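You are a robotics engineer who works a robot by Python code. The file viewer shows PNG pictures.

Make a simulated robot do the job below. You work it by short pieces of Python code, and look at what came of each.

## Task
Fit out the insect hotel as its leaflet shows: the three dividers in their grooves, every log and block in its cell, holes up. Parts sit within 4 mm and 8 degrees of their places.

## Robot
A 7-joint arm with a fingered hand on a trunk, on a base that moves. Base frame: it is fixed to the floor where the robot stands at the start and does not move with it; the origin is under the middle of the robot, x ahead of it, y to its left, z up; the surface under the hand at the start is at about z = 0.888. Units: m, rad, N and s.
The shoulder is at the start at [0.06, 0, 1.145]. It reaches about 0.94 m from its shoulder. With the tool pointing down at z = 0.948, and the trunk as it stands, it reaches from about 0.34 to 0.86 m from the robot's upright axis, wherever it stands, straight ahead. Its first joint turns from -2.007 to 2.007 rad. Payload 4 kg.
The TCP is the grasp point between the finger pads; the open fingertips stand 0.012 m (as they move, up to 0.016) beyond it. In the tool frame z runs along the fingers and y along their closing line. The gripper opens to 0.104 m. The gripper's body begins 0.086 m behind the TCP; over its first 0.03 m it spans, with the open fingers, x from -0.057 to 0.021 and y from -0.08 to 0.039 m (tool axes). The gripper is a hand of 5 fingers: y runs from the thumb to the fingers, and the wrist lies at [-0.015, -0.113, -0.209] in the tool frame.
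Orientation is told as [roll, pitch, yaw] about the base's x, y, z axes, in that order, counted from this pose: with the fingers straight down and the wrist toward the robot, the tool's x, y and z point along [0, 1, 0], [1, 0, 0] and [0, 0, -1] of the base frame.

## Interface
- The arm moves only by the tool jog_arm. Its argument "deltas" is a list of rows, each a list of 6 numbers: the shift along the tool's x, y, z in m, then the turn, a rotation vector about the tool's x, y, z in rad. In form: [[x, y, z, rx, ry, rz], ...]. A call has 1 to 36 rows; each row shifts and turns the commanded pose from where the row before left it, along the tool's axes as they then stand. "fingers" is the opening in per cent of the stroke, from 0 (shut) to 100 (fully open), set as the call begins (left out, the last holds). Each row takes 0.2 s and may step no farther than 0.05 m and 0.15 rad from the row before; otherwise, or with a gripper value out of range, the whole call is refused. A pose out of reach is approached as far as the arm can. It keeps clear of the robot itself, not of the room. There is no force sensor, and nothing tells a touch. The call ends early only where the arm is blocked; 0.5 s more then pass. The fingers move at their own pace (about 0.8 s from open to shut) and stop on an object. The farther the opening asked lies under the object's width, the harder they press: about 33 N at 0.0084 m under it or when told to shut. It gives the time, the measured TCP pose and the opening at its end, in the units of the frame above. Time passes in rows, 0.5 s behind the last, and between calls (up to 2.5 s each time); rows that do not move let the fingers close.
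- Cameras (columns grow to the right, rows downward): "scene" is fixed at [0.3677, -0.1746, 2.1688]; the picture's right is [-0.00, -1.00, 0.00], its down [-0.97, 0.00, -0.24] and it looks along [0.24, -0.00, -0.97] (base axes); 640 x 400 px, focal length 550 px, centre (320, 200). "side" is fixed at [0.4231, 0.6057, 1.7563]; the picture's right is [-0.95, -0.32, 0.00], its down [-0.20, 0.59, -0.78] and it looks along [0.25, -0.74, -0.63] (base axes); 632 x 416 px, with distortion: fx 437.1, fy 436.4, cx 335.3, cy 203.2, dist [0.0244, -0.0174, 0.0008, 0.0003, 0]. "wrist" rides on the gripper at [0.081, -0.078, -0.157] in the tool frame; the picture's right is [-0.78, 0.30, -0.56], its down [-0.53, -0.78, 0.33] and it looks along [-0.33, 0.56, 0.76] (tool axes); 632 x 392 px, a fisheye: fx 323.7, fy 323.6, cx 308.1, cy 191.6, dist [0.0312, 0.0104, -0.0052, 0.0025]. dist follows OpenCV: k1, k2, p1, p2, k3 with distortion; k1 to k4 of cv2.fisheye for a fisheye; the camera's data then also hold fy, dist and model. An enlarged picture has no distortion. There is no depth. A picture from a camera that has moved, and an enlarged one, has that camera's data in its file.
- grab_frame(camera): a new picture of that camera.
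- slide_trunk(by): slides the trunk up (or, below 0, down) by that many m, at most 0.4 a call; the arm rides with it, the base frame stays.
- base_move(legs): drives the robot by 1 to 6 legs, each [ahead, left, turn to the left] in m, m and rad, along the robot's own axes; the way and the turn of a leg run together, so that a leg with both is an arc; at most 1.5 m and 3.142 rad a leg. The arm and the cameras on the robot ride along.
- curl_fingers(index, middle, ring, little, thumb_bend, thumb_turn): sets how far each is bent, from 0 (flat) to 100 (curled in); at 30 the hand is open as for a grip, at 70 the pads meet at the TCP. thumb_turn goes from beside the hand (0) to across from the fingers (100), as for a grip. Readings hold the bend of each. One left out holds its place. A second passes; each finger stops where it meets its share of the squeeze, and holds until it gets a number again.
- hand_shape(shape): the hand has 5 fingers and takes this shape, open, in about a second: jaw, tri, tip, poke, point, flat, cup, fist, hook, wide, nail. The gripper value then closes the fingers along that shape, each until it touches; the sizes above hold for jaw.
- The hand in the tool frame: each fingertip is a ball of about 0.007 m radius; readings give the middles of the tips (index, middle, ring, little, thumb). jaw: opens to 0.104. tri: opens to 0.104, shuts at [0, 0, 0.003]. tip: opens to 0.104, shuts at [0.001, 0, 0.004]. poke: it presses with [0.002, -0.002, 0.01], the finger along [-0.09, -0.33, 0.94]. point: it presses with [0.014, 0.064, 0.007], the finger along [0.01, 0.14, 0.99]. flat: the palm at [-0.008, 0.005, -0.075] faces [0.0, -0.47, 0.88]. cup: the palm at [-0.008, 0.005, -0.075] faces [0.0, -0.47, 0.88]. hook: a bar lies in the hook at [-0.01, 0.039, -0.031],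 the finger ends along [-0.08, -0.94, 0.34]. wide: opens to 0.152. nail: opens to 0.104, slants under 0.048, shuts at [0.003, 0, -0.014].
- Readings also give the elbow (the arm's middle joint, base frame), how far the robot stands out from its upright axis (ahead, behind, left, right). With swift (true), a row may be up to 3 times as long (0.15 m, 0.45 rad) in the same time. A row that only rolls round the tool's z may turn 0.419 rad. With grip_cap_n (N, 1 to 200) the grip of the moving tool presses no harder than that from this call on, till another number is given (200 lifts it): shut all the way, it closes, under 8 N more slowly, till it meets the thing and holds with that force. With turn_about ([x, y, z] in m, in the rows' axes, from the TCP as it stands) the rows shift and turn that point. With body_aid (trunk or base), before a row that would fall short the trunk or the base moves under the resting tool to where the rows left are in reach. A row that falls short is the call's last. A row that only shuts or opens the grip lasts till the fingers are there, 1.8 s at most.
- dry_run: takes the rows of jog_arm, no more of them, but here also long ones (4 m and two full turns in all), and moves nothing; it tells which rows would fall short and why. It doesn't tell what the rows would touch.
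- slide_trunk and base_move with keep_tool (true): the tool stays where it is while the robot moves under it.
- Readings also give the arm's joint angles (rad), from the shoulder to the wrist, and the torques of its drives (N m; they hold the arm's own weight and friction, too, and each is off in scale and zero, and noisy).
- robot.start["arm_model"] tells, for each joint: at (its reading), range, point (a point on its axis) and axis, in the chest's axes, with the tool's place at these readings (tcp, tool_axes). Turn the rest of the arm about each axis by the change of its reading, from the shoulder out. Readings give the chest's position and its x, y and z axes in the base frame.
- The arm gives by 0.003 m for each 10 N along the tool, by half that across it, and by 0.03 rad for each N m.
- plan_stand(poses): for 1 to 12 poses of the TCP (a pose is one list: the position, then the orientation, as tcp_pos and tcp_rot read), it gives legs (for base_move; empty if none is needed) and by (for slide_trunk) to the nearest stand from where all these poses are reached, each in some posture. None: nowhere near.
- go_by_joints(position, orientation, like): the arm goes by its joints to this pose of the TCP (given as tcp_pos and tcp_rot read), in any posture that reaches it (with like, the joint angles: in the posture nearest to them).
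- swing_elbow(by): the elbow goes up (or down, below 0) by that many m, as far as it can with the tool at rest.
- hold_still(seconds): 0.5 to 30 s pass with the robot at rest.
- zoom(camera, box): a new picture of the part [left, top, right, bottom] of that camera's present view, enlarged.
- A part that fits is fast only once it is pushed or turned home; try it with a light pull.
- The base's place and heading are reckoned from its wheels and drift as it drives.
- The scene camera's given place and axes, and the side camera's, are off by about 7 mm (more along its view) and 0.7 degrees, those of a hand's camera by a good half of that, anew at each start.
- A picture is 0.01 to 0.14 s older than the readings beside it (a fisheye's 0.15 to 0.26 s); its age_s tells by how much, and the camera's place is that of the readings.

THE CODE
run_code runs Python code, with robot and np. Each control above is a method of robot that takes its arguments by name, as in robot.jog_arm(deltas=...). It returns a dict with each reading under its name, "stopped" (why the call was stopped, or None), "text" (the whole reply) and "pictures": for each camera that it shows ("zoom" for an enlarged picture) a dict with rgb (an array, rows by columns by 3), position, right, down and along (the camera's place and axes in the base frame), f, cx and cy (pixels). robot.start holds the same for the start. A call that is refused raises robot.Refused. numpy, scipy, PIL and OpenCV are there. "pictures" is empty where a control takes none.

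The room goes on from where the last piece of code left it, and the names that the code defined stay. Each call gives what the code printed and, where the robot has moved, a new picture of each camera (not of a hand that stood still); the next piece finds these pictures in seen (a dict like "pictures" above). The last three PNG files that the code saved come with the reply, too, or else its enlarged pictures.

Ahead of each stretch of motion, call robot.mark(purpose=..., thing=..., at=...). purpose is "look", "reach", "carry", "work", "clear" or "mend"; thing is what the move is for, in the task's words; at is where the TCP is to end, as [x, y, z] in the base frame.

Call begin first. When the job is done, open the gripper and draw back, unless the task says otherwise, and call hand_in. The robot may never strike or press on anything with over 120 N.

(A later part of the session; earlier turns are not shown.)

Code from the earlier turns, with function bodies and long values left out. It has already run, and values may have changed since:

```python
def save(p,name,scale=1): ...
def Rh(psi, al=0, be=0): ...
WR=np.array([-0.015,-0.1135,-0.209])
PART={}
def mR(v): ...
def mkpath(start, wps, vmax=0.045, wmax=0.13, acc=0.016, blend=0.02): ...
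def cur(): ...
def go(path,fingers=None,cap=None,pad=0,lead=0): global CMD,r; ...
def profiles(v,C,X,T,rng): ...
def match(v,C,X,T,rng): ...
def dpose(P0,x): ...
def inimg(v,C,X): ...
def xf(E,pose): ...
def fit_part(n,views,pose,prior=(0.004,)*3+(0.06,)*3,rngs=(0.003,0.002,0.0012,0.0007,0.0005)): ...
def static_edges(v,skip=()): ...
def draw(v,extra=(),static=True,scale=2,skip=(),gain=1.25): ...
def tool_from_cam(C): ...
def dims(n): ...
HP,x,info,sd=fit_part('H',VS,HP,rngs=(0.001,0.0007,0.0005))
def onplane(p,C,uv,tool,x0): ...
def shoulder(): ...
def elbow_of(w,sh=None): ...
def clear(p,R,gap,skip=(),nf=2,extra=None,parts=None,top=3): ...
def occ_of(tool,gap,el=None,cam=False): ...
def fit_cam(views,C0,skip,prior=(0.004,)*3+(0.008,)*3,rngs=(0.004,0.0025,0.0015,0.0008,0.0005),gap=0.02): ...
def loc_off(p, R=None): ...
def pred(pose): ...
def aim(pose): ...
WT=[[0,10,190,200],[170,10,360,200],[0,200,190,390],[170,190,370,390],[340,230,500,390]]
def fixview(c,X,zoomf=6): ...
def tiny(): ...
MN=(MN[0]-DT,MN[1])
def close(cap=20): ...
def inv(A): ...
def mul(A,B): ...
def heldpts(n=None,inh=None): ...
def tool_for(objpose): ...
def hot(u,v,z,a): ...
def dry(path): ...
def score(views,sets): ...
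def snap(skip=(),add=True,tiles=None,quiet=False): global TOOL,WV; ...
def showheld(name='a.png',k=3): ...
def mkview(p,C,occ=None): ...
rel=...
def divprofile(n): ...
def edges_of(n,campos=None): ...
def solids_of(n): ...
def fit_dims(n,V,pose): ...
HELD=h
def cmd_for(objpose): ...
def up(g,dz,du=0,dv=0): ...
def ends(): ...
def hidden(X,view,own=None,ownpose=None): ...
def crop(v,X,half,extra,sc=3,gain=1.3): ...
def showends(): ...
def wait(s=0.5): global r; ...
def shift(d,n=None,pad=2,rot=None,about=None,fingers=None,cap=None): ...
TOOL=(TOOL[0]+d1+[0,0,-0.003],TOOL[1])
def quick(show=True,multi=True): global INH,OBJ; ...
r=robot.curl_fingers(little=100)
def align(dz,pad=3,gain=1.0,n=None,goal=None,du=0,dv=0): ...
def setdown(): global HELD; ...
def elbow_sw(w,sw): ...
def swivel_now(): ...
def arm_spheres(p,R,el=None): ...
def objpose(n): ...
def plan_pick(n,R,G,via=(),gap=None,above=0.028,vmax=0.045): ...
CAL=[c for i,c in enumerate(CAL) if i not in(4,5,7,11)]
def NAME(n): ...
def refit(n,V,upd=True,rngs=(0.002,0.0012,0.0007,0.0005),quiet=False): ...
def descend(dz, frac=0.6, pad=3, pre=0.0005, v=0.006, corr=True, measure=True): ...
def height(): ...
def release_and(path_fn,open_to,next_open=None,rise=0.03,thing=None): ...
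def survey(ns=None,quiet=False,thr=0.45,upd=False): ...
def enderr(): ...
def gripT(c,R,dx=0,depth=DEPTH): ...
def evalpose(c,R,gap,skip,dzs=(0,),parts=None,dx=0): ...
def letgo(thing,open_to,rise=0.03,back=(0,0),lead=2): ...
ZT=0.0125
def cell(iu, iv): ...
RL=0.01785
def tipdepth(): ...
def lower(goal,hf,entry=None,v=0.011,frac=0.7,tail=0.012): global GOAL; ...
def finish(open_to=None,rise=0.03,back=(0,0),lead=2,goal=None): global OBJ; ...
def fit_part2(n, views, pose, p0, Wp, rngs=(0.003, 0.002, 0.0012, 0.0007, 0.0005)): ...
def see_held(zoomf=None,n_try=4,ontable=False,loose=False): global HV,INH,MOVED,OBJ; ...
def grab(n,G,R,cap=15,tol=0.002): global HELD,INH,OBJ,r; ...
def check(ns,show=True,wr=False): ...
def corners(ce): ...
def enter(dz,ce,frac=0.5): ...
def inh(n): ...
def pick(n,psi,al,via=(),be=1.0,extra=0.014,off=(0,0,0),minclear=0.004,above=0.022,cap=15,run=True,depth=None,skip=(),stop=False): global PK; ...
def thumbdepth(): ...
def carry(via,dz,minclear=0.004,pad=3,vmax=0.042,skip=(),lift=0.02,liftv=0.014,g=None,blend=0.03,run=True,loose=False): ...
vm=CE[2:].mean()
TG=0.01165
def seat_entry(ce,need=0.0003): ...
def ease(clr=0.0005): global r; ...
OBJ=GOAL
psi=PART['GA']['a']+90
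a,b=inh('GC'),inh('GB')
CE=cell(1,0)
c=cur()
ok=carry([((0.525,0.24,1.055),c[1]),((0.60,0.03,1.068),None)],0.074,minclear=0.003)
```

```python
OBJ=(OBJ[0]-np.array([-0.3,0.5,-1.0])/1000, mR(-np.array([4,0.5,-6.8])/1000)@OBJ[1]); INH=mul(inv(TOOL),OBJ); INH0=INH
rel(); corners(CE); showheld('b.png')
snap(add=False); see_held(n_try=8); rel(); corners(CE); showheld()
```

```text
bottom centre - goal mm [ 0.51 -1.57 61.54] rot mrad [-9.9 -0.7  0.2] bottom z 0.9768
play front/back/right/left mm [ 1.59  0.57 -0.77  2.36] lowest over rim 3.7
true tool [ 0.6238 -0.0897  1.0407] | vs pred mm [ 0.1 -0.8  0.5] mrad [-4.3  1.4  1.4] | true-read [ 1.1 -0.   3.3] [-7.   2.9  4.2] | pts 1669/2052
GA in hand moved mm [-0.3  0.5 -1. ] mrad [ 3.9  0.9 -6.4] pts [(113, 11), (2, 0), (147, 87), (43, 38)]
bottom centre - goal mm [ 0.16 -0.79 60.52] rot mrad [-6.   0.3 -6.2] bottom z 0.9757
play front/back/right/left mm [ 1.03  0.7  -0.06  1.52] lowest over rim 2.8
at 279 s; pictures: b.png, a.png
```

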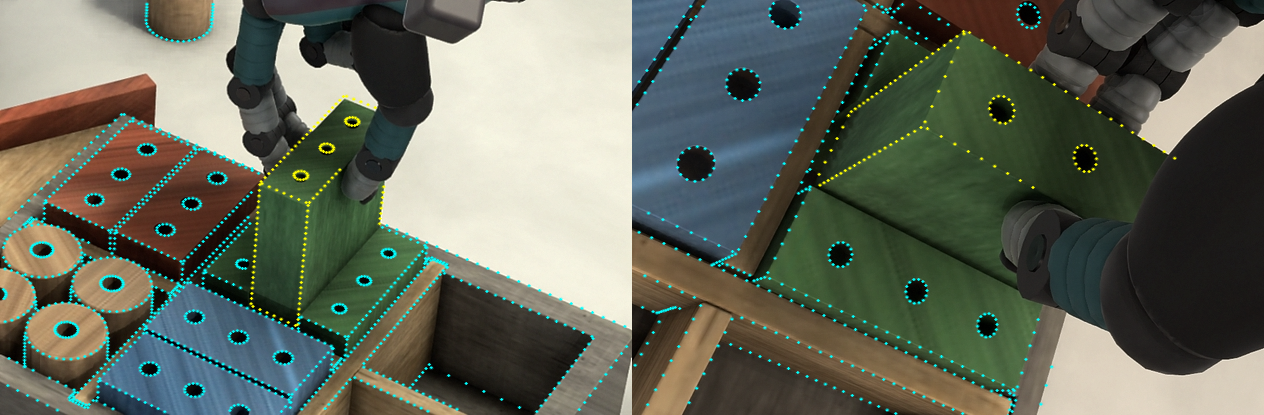

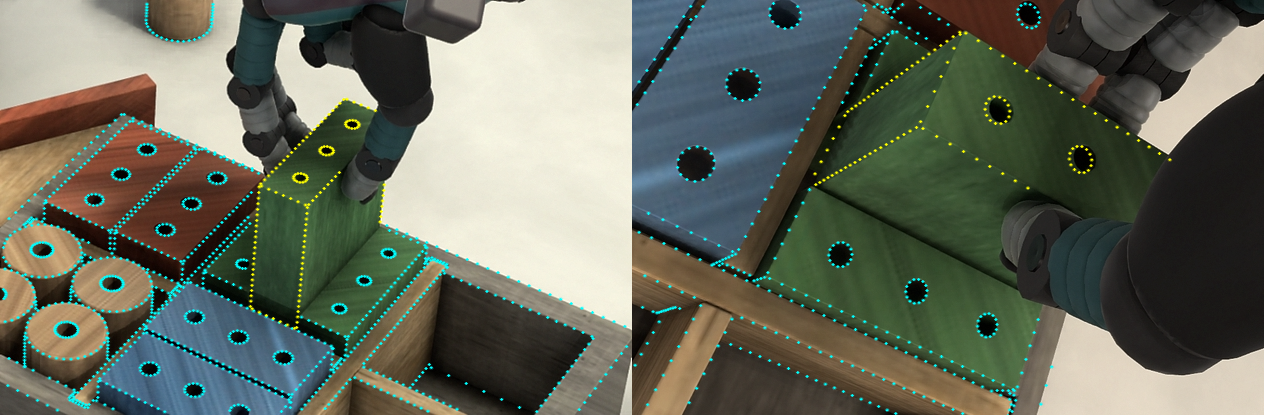

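```python
a=crop(HV[0],OBJ[0]-[0,0,0.035],420,[],sc=3,gain=1.6); save(a,'a.png')
b=draw(WV[3],[],scale=2,gain=1.6); save(b,'b.png')
print(WT, r['fingertips'], r['bend'])
```

```text
[[0, 10, 190, 200], [170, 10, 360, 200], [0, 200, 190, 390], [170, 190, 370, 390], [340, 230, 500, 390]] [[0.008, 0.0144, 0.0038], [-0.0091, 0.0145, 0.003], [-0.0239, -0.0082, -0.0607], [-0.0343, -0.0091, -0.0664], [0.0, -0.0192, 0.0032]] [64.0, 65.0, 99.0, 100.0, 62.0, 100.0]
at 279 s; pictures: a.png, b.png
```

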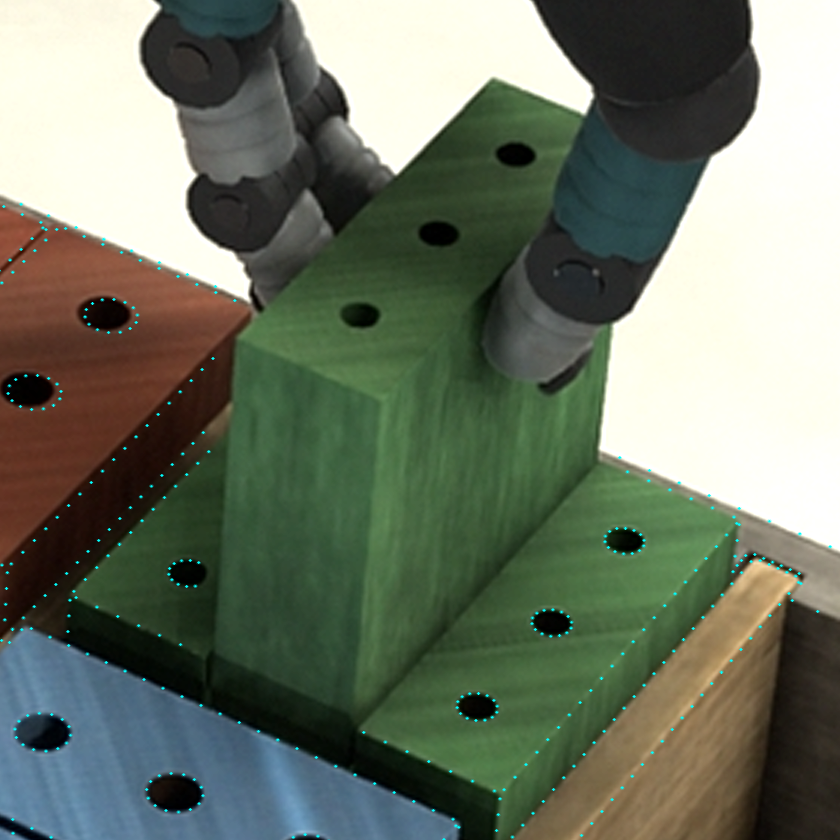

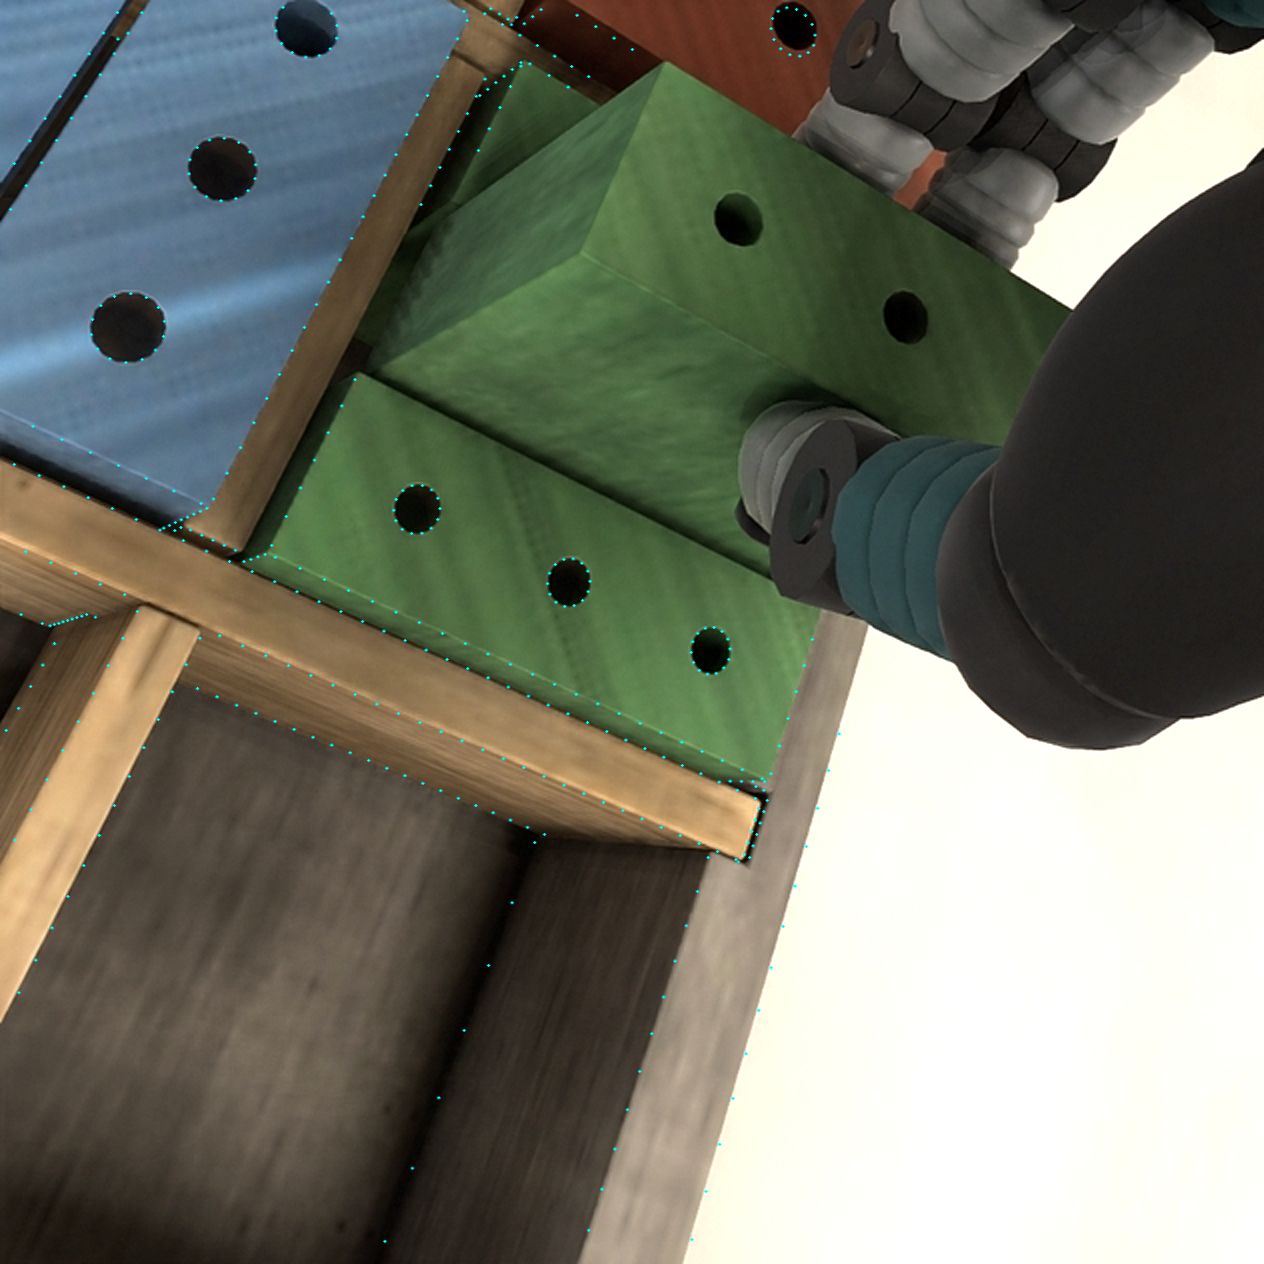

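```python
INH=INH0; OBJ=mul(TOOL,INH); rel(); corners(CE)
b=draw(WV[3],[(HELD,OBJ)],scale=3,gain=1.7)[50:800,450:1200]
a=crop(HV[1],OBJ[0]+[0,0.03,-0.035],375,[(HELD,OBJ)],sc=4,gain=1.7)
save(np.hstack([a,b]),'a.png')
```

```text
bottom centre - goal mm [ 0.52 -1.57 61.54] rot mrad [-9.9 -0.7  0.2] bottom z 0.9768
play front/back/right/left mm [ 1.59  0.56 -0.77  2.36] lowest over rim 3.7
at 279 s; pictures: a.png
```

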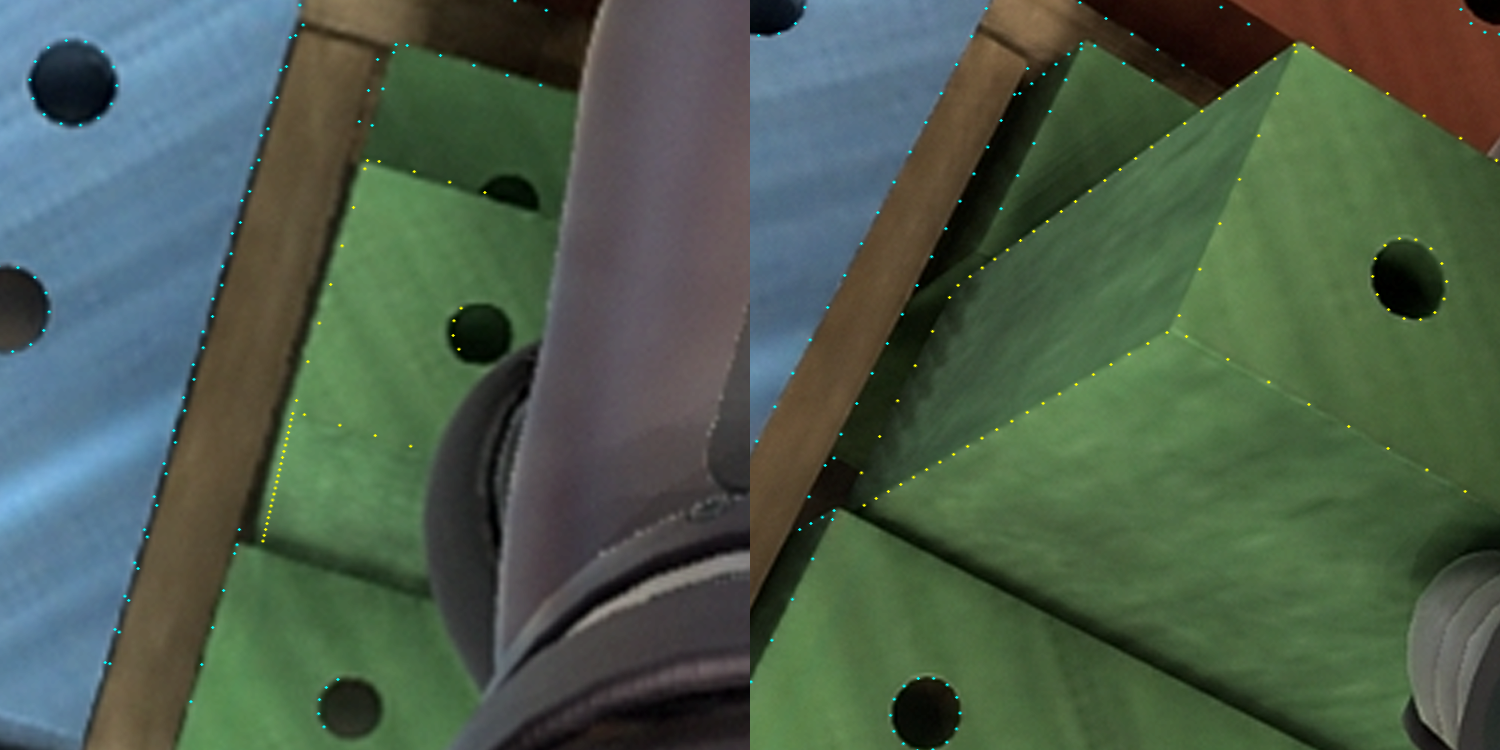

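```python
OBJ=(OBJ[0]+HP[1]@[0,0.0003,0],OBJ[1]); INH=mul(inv(TOOL),OBJ)
def see_fixed(show=True):
    global OBJ,HV
    snap(); OBJ=mul(TOOL,INH); X=OBJ[0]-[0,0,0.035]; HV=[fixview('D',X,6),fixview('S',X,6)]; rel(); corners(CE)
    if show:
        b=draw(WV[3],[(HELD,OBJ)],scale=3,gain=1.7)[50:800,450:1200]
        a=crop(HV[1],OBJ[0]+[0,0.03,-0.035],375,[(HELD,OBJ)],sc=4,gain=1.7); save(np.hstack([a,b]),'a.png')
descend(0.0012,frac=0.5,v=0.004,pad=2,pre=0.0003,measure=False); see_fixed()
```

```text
t 279.5 stop None pos(h) [ 0.6217 -0.0881  1.0373] err mm [-1.7 -0.3  4.2] mrad [-4.8  4.4 -3.9] gap 0.0191 q [0.581, 0.208, 0.595, 2.171, -0.588, 0.171, 0.536] chest z 1.1449
true tool [ 0.6228 -0.0881  1.0393] | vs pred mm [-0.4 -0.2  0.3] mrad [-2.4  3.1 -5.1] | true-read [ 1.1 -0.   2. ] [-0.2  5.  -2.5] | pts 1654/2020
bottom centre - goal mm [-0.66  0.72 60.17] rot mrad [-3.   1.4 -6.5] bottom z 0.9754
play front/back/right/left mm [0.19 1.51 1.45 0.  ] lowest over rim 2.5
at 280 s; pictures: scene, wrist, side, a.png
```

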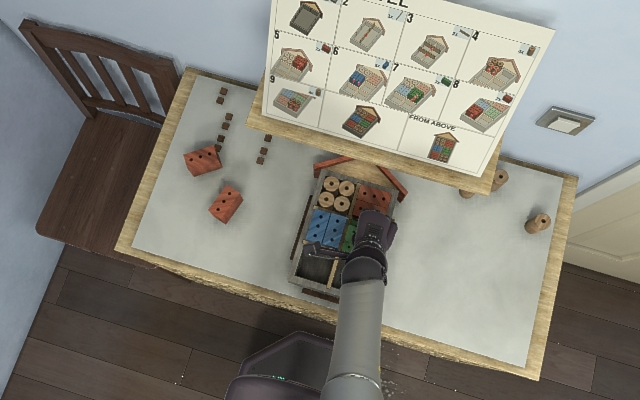

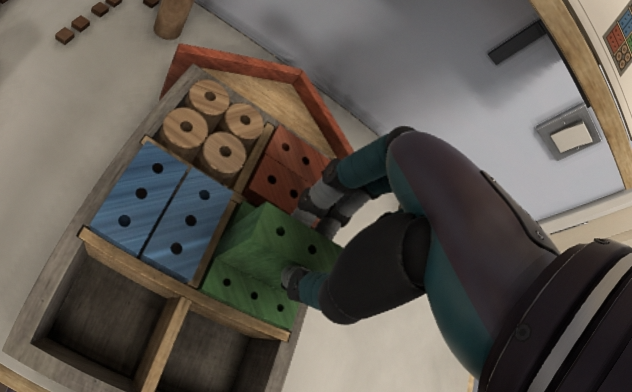

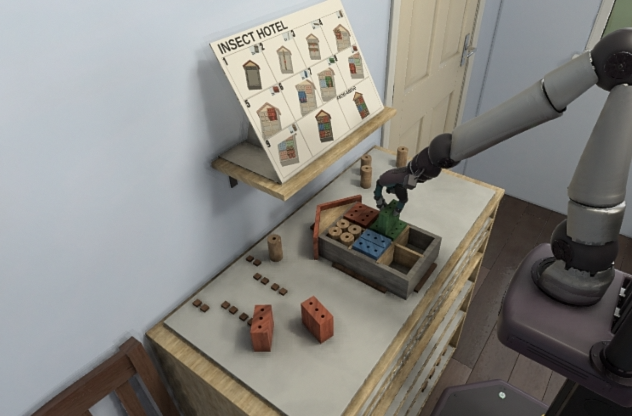

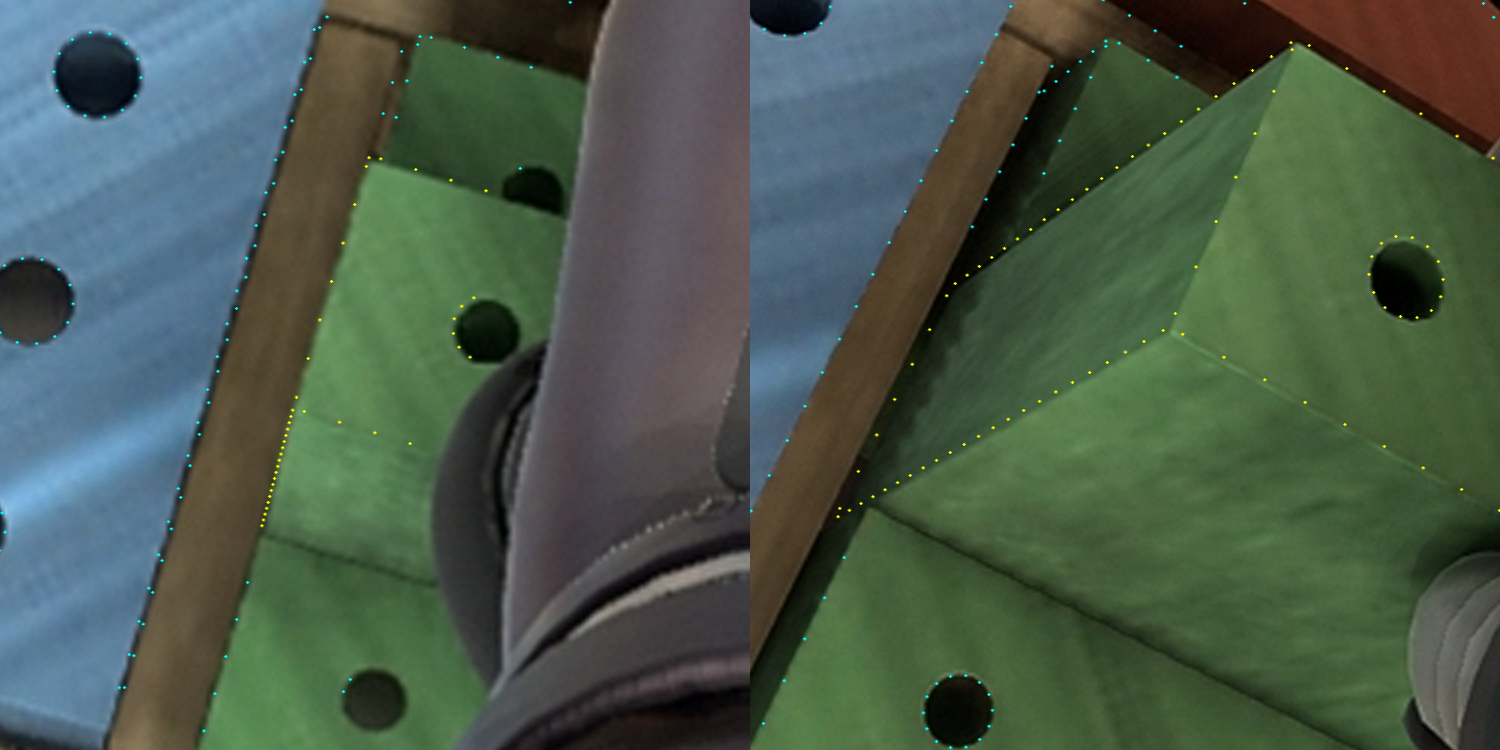

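```python
c=cur(); p1=c[0]+HP[1]@[0.0004,-0.0003,-0.001]
go([(p1,c[1])]+mkpath((p1,c[1]),[(p1+HP[1]@[0,0,-0.007],c[1],0.004)],acc=0.005),pad=2); see_fixed()
```

```text
t 280.8 stop None pos(h) [ 0.6232 -0.0893  1.0288] err mm [-0.6 -1.2  3.7] mrad [-5.8  5.4 -4.9] gap 0.0191 q [0.508, 0.223, 0.518, 2.176, -0.644, 0.145, 0.593] chest z 1.1449
true tool [ 0.6233 -0.0883  1.0314] | vs pred mm [-0.2  0.   0.2] mrad [-1.8  3.4 -3.4] | true-read [0.1 1.  2.6] [ 1.3  4.7 -0.4] | pts 1620/1971
bottom centre - goal mm [-0.14  0.59 52.19] rot mrad [-2.5  2.2 -5.5] bottom z 0.9674
play front/back/right/left mm [0.75 1.03 1.32 0.15] lowest over rim -5.4
at 281 s; pictures: scene, wrist, side, a.png
```

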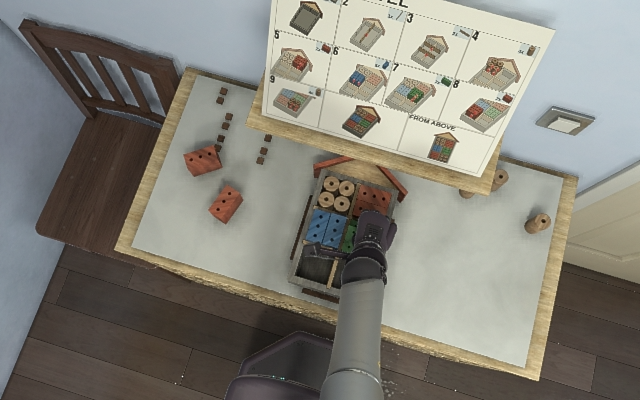

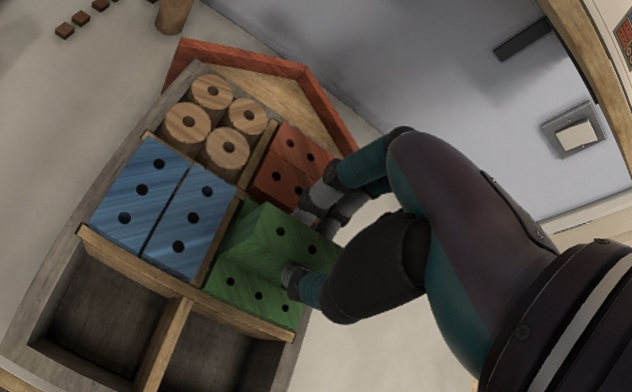

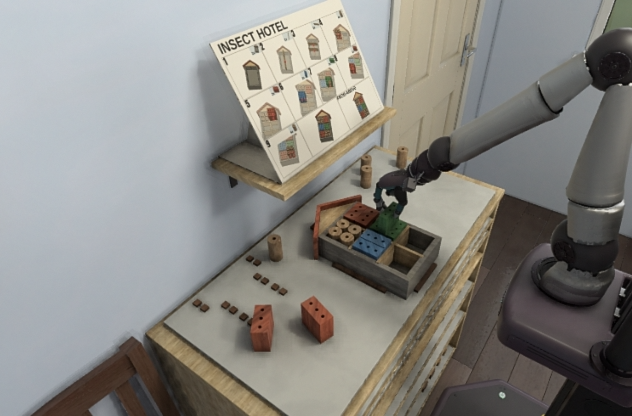

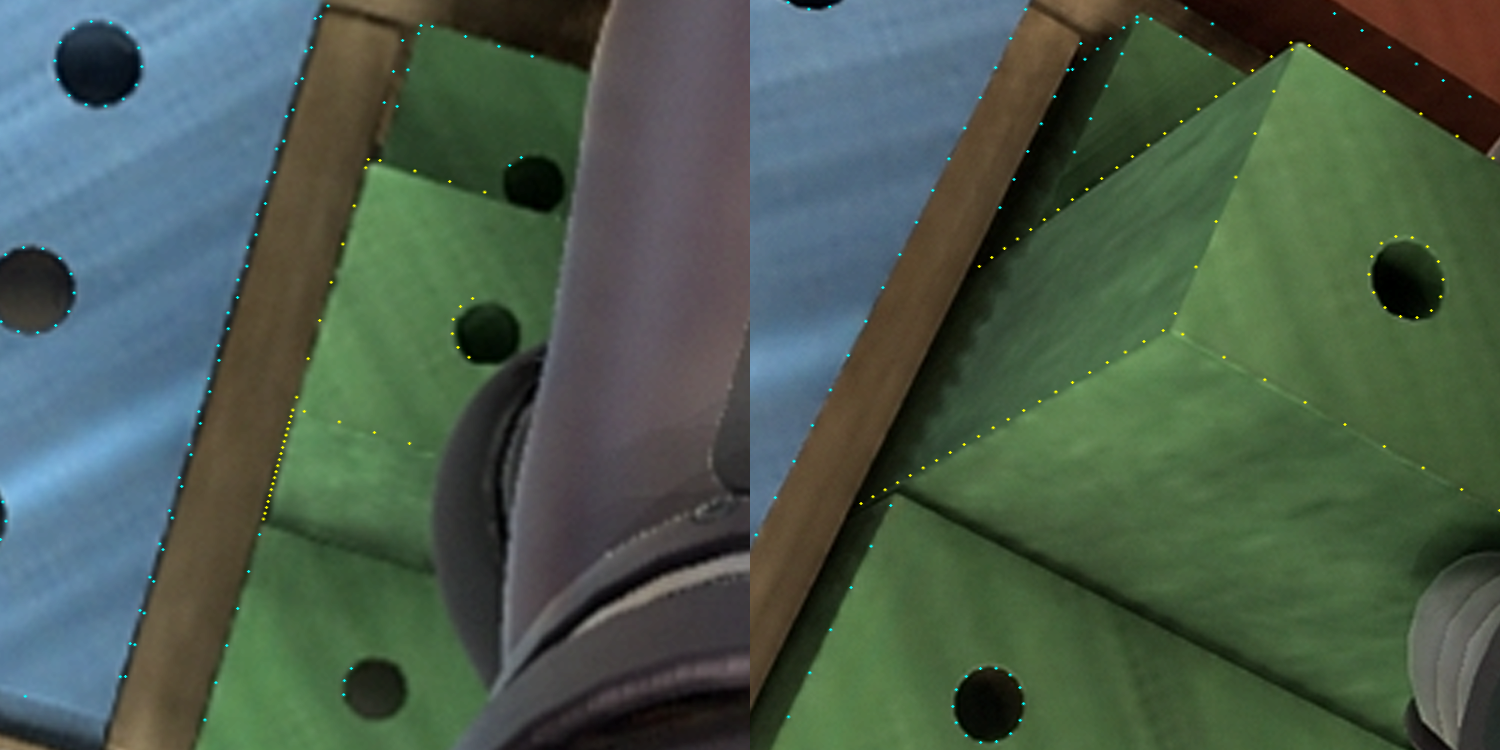

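```python
td=tipdepth(); print(td)
c=cur(); dz=height()-(td+0.0012)
go(mkpath(c,[(c[0]+HP[1]@[0,-0.0003,-dz],c[1],0.008)],acc=0.005),pad=2); see_fixed(); print(height(),tipdepth())
```

```text
0.017479541649776387
t 282.5 stop None pos(h) [ 0.622  -0.0886  0.9936] err mm [-1.8 -0.3  2. ] mrad [-5.8  4.4 -5.9] gap 0.0191 q [0.124, 0.284, 0.098, 2.203, -0.792, 0.005, 0.771] chest z 1.1449
true tool [ 0.6229 -0.0886  0.9983] | vs pred mm [-0.7  0.2  0.3] mrad [-2.3  3.4 -2.7] | true-read [1.  0.  4.7] [1.3 6.4 0.3] | pts 1503/1791
bottom centre - goal mm [-0.55  0.21 19.1 ] rot mrad [-2.5  2.9 -5.7] bottom z 0.9343
play front/back/right/left mm [0.33 1.43 0.94 0.52] lowest over rim -38.5
0.019100052941548033 0.01746787873418565
at 283 s; pictures: scene, wrist, side, a.png
```

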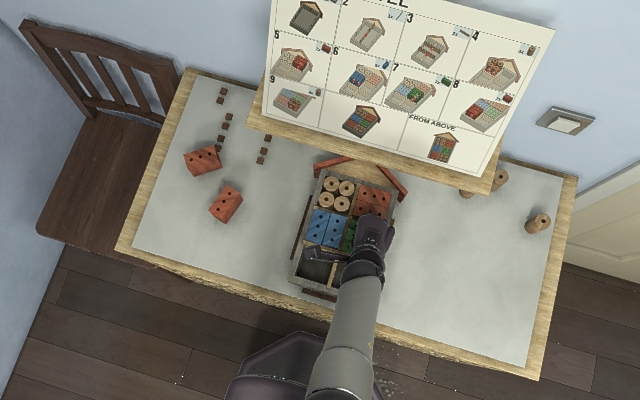

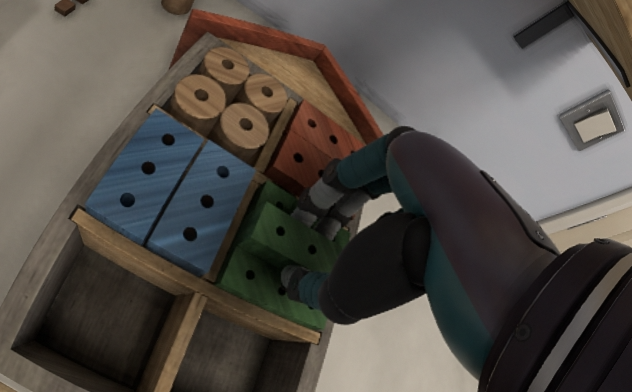

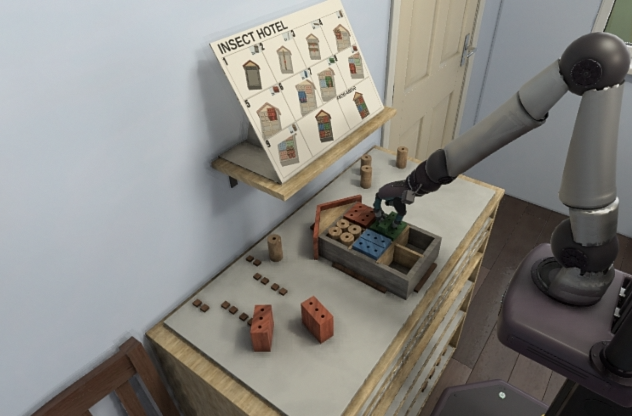

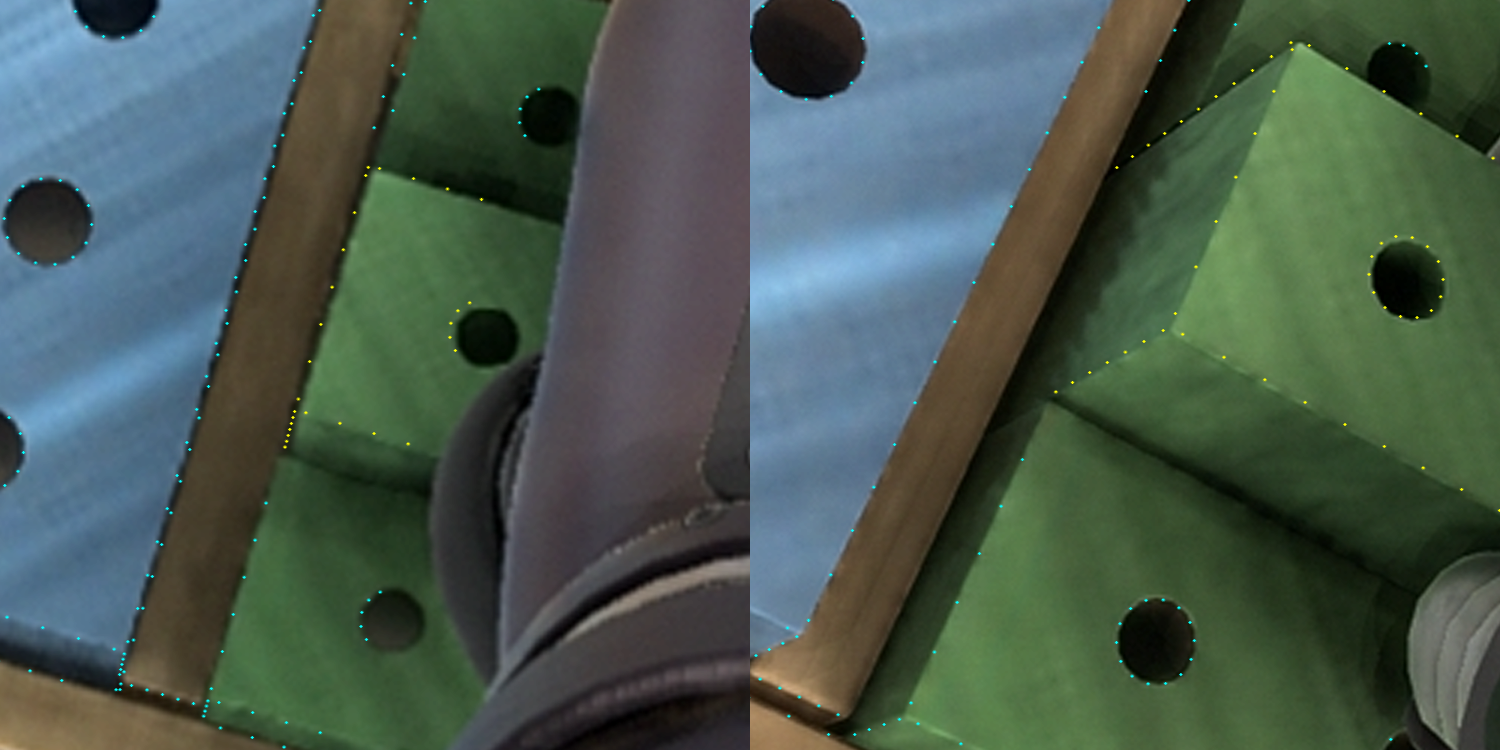

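```python
finish(open_to=(0.0233+0.012)/0.00104,rise=0.028)
check(['GA','GB','GC'])
print(survey(['RA','RB'],upd=True))
for n in('RB','RA'):
    psi=PART[n]['a']+90
    for al in(0,8,-8): print(n,psi,al,evalpose(PART[n]['c'],Rh(psi,al,1),0.0497,[n],dzs=(0,0.02)))
c=cur(); print(c[0])
pick('RB',PART['RB']['a']+90,0,via=[(c[0]+[0,0.03,0.015],c[1]),((0.617,0.17,1.03),None)],run=False); dry(PK[4])
```

```text
t 284.8 stop None pos(h) [ 0.6235 -0.0896  1.0225] err mm [-0.3 -1.3  2.9] mrad [-5.8  5.4 -7.9] gap 0.0345 q [0.469, 0.234, 0.473, 2.182, -0.693, 0.126, 0.641] chest z 1.1449
GA in hotel mm [ -1.66 -40.79  12.1 ] yaw -89.77 pts [(94, 60), (23, 23)]
GB in hotel mm [ 23.1  -41.51  12.33] yaw -89.99 pts [(71, 53), (25, 25)]
GC in hotel mm [-25.86 -40.68  11.99] yaw -89.85 pts [(70, 49), (25, 25)]
RA moved mm [0. 0. 0.] yaw -0.0 pts 387/426 
RB moved mm [-0. -0. -0.] yaw -0.0 pts 380/426 
[]
RB 73.23453612478548 0 ((0.0535, 'RA', 'f1'), 0.454)
RB 73.23453612478548 8 ((0.0545, 'table', 'f0'), 0.433)
RB 73.23453612478548 -8 ((0.0506, 'RA', 'f1'), 0.475)
RA 35.48271886547555 0 ((0.0525, 'RB', 'th'), 0.534)
RA 35.48271886547555 8 ((0.0539, 'RB', 'th'), 0.537)
RA 35.48271886547555 -8 ((0.0507, 'RB', 'th'), 0.534)
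[ 0.6238 -0.0883  1.0196]
18 rows; clearances:
   ('RB', (0.0066, 'f0', [0.617, 0.231, 0.979]))
   ('GC', (0.0269, 'th', [0.624, -0.086, 1.023]))
   ('GB', (0.0271, 'f1', [0.624, -0.086, 1.023]))
   ('RD', (0.0295, 'f1', [0.624, -0.086, 1.023]))
   ('GA', (0.0317, 'th', [0.624, -0.086, 1.023]))
reach 0.454
NOT RUN
every row is in reach
at 285 s; pictures: scene, wrist, side, b.png
```

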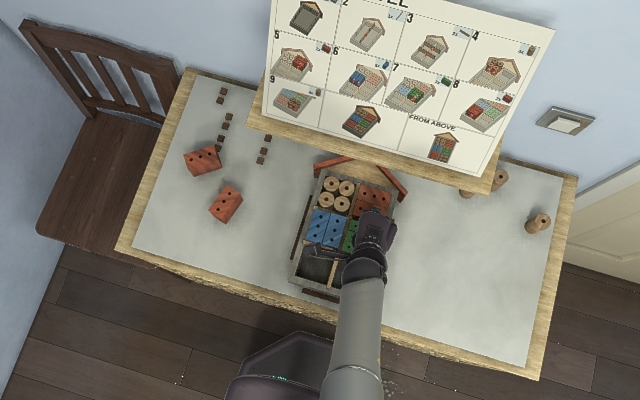

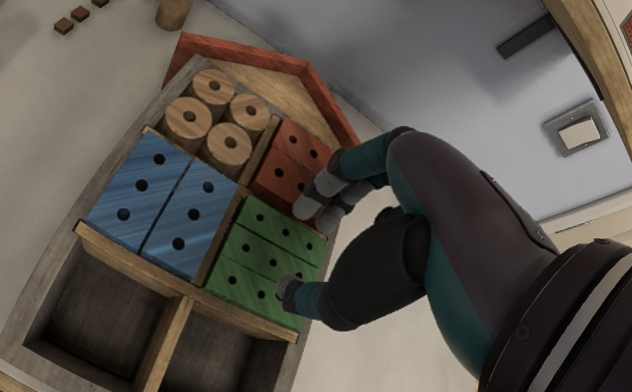

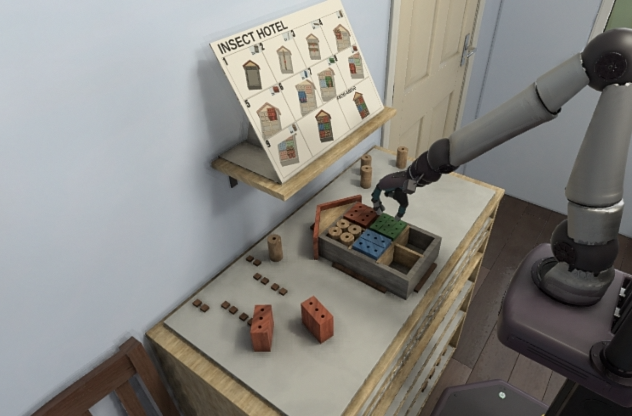

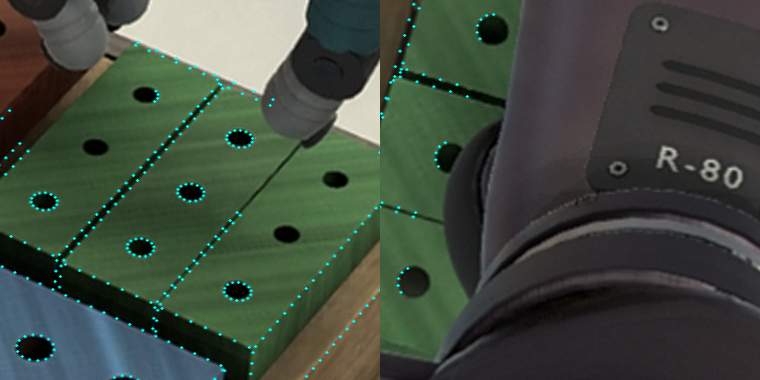

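```python
print([ (j['range']) for j in robot.start['arm_model']['joints']] if 'joints' in robot.start['arm_model'] else robot.start['arm_model'])
for (u,v) in[(-0.101,0.041),(-0.101,-0.06),(-0.101,-0.023)]:
  for al in(0,):
    g=hot(u,v,ZT,-90); R=Rh(0,al,1); G=gripT(g[0],R)
    path=mkpath(cur(),[(G+[0,0,0.07],R),(G+[0,0,0.004],R)])
    print(u,v,np.linalg.norm(G+R@WR-shoulder())); dry(path)
    print(clear(G+[0,0,0.005],R,0.0337,top=4))
```

```text
{'at': [0.86551, 0.074, -0.14312, 1.62368, 0.60615, 1.13918, -1.18002], 'range': [[-1.95477, 1.95477], [-0.31416, 2.70526], [-2.56563, 2.56563], [0.03491, 2.6529], [-2.86234, 2.86234], [-2.00713, 2.00713], [-3.00197, 3.00197]], 'point': [[0.0594, 0.0001, -0.0999], [0.0594, 0.0001, 0.0001], [0.0643, -0.0058, 0.1049], [0.0759, -0.0195, 0.3492], [0.1351, -0.1136, 0.3352], [0.2608, -0.3135, 0.3053], [0.3029, -0.3135, 0.2494]], 'axis': [[0.0006, -0.0001, -1.0], [0.7614, 0.6483, 0.0004], [0.0474, -0.0561, 0.9973], [0.8458, 0.5334, -0.0101], [0.5281, -0.8398, -0.1254], [0.7381, 0.381, 0.5568], [0.6023, -0.0001, -0.7983]], 'slides': [False, False, False, False, False, False, False], 'tcp': [0.3744, -0.2985, 0.0961], 'tool_axes': [[0.0, 1.0, -0.0001], [1.0, 0.0, 0.0006], [0.0006, -0.0001, -1.0]]}
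-0.101 0.041 0.22537977934283032
every row is in reach

[(0.0021, 'hF', 'th'), (0.0226, 'hL', 'f0'), (0.0229, 'D2', 'f1'), (0.0231, 'DL', 'f1')]
-0.101 -0.06 0.2165884637316573
every row is in reach

[(0.0019, 'hF', 'th'), (0.0063, 'hR', 'f1'), (0.0228, 'GC', 'f1'), (0.0229, 'D2', 'f1')]
-0.101 -0.023 0.21439672836372525
every row is in reach

[(0.0019, 'hF', 'th'), (0.0068, 'DL', 'f0'), (0.0227, 'GC', 'f1'), (0.0229, 'D2', 'f1')]
at 285 s; pictures: scene, wrist, side
```

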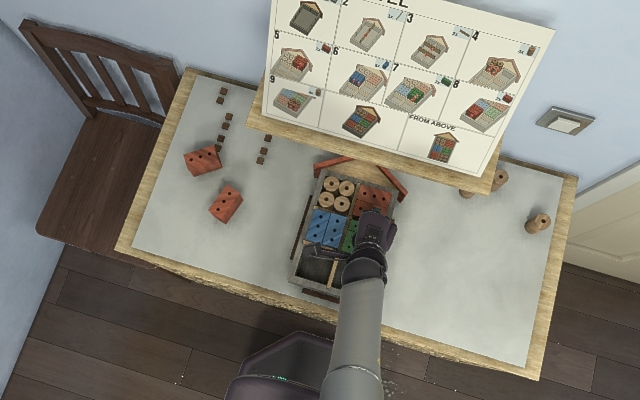

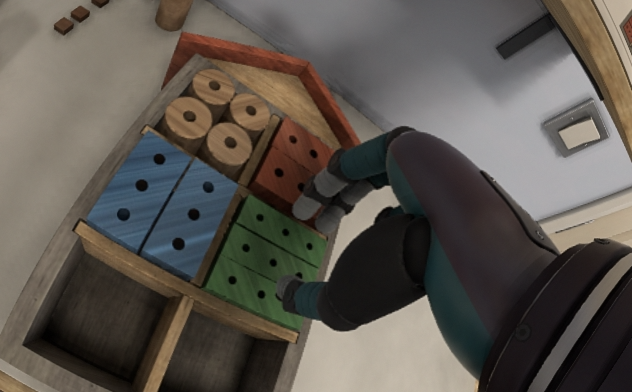

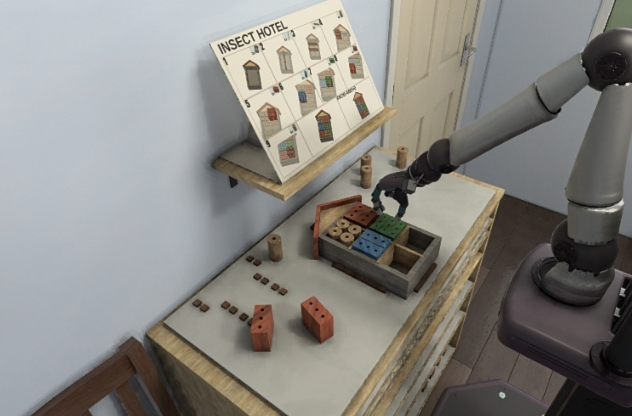

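```python
c=cur()
ok=pick('RB',PART['RB']['a']+90,0,via=[(c[0]+[0,0.03,0.012],c[1]),((0.617,0.17,1.03),None)])
if ok: showheld()
```

```text
18 rows; clearances:
   ('RB', (0.0066, 'f0', [0.617, 0.231, 0.979]))
   ('GC', (0.0267, 'th', [0.624, -0.086, 1.023]))
   ('GB', (0.0268, 'f1', [0.624, -0.086, 1.023]))
   ('RD', (0.0293, 'f1', [0.624, -0.086, 1.023]))
   ('GA', (0.0316, 'th', [0.624, -0.086, 1.023]))
reach 0.454
t 288.9 stop None pos(h) [0.6149 0.2316 0.9637] err mm [-1.5 -0.6  1.9] mrad [-5.7  2.6 -0.7] gap 0.0479 q [0.267, 0.979, 1.084, 1.751, -0.834, 0.403, -0.227] chest z 1.1455
true tool [0.6165 0.2311 0.9685] | vs pred mm [-0.5 -0.4 -0.1] mrad [ 0.9 -3.2 -1.6] | true-read [ 1.6 -0.5  4.8] [-4.8 -0.3 -2.7] | pts 193/226
off grip mm (x,y,z tool) [ 0.4 -0.6  0. ] swivel -46
t 290.1 stop None pos(h) [0.615  0.2312 0.9633] err mm [-1.4 -1.   1.5] mrad [-5.7  2.6 -0.7] gap 0.0303 q [0.267, 0.979, 1.082, 1.751, -0.834, 0.403, -0.227] chest z 1.1454
gap 0.0309 [59.0, 59.0, 99.0, 100.0, 57.0, 100.0] [ 0.009   0.0201  0.0051 -0.0093  0.0213  0.0042 -0.0004 -0.0239  0.0031]
true tool [0.6173 0.2314 0.9659] | vs pred mm [ 0.6  0.1 -2.7] mrad [ 1.5 -0.2 -2.6] | true-read [ 2.3 -0.   2.4] [-3.7  0.9 -4.7] | pts 47/50
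RB in hand moved mm [-0.6 -1.9  0.4] mrad [ 5.4 -6.5 37.6] pts [(9, 8), (148, 128), (5, 3), (155, 143), (90, 62)]
at 291 s; pictures: scene, wrist, side, a.png
```

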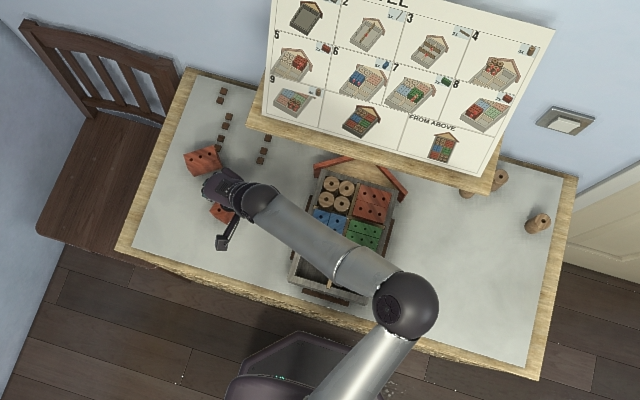

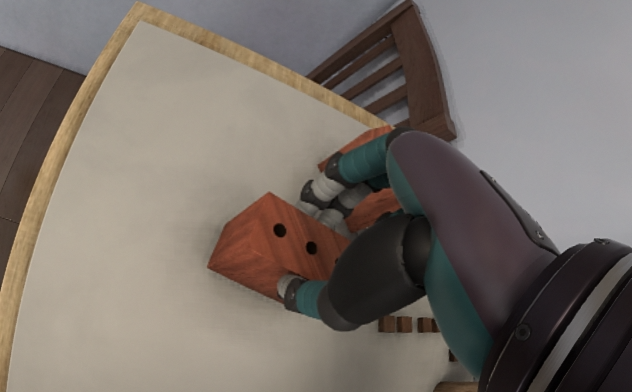

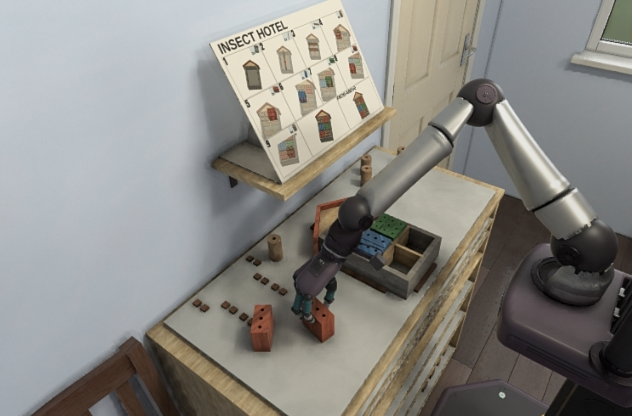

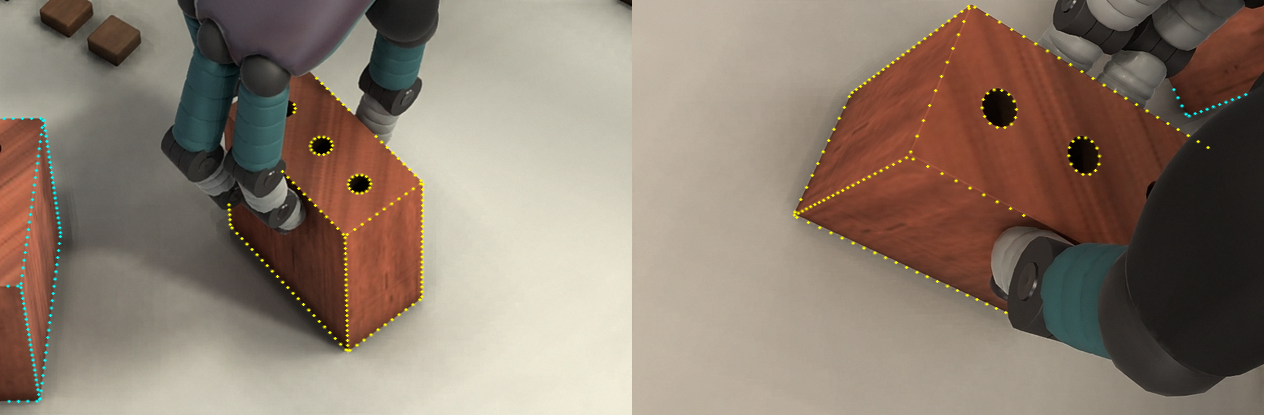

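```python
TOOL=(CAL[-1][1][0]+np.array([0.0001,-0.0002,-0.0004]),CAL[-1][1][1])
C=mul(TOOL,MN)
for v in WV: v['C']=C
INH=mul(inv(TOOL),OBJ); see_held(ontable=True); print(INH[0],tipdepth(),thumbdepth())
CE=cell(0,1); vm1=(CE[2]+CE[3])/2; print(CE)
GOAL=hot(CE[0]+RL+0.006,vm1,ZT,-90)
c=cur()
ok=carry([((0.60,0.20,1.04),c[1]),((0.535,0.07,1.052),None)],0.063,minclear=0.003)
if ok: corners(CE); showheld()
```

```text
RB in hand moved mm [-0.   0.2  0.5] mrad [-2.4  0.3  3. ] pts [(9, 5), (148, 133), (5, 3), (153, 139), (89, 48)]
[-0.0001 -0.0009 -0.0059] 0.017636370081395514 0.017467645035644123
[-0.119  -0.0457  0.0036  0.078 ]
21 rows; clearances:
   ('hL', (0.0057, 'held', [0.529, -0.008, 1.043]))
   ('DL', (0.0057, 'held', [0.529, -0.008, 1.043]))
   ('hF', (0.0081, 'held', [0.529, -0.008, 1.043]))
   ('D2', (0.0296, 'held', [0.543, 0.083, 1.055]))
   ('BA', (0.0329, 'held', [0.543, 0.083, 1.055]))
t 296.0 stop None pos(h) [ 0.5268 -0.0081  1.0401] err mm [-1.9 -0.3  3. ] mrad [-6.  -1.3  0.7] gap 0.0311 q [0.056, -0.072, 0.382, 2.417, -0.897, 0.255, 1.19] chest z 1.1453
true tool [ 0.5279 -0.0068  1.0438] | vs pred mm [-1.4  1.   1.1] mrad [-1.8 -3.2 -0.5] | true-read [1.1 1.3 3.7] [ 0.6  3.4 -1.1] | pts 794/1055
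RB in hand moved mm [-0.1  0.2  0.5] mrad [-12.1   1.1  -5.9] pts [(9, 8), (150, 147), (5, 3), (179, 165), (25, 14)]
bottom centre - goal mm [-1.31  0.16 64.71] rot mrad [-13.8  -2.   -6.6] bottom z 0.9802
play front/back/right/left mm [ 4.45 32.64  1.24  0.93] lowest over rim 6.7
at 296 s; pictures: scene, wrist, side, a.png
```

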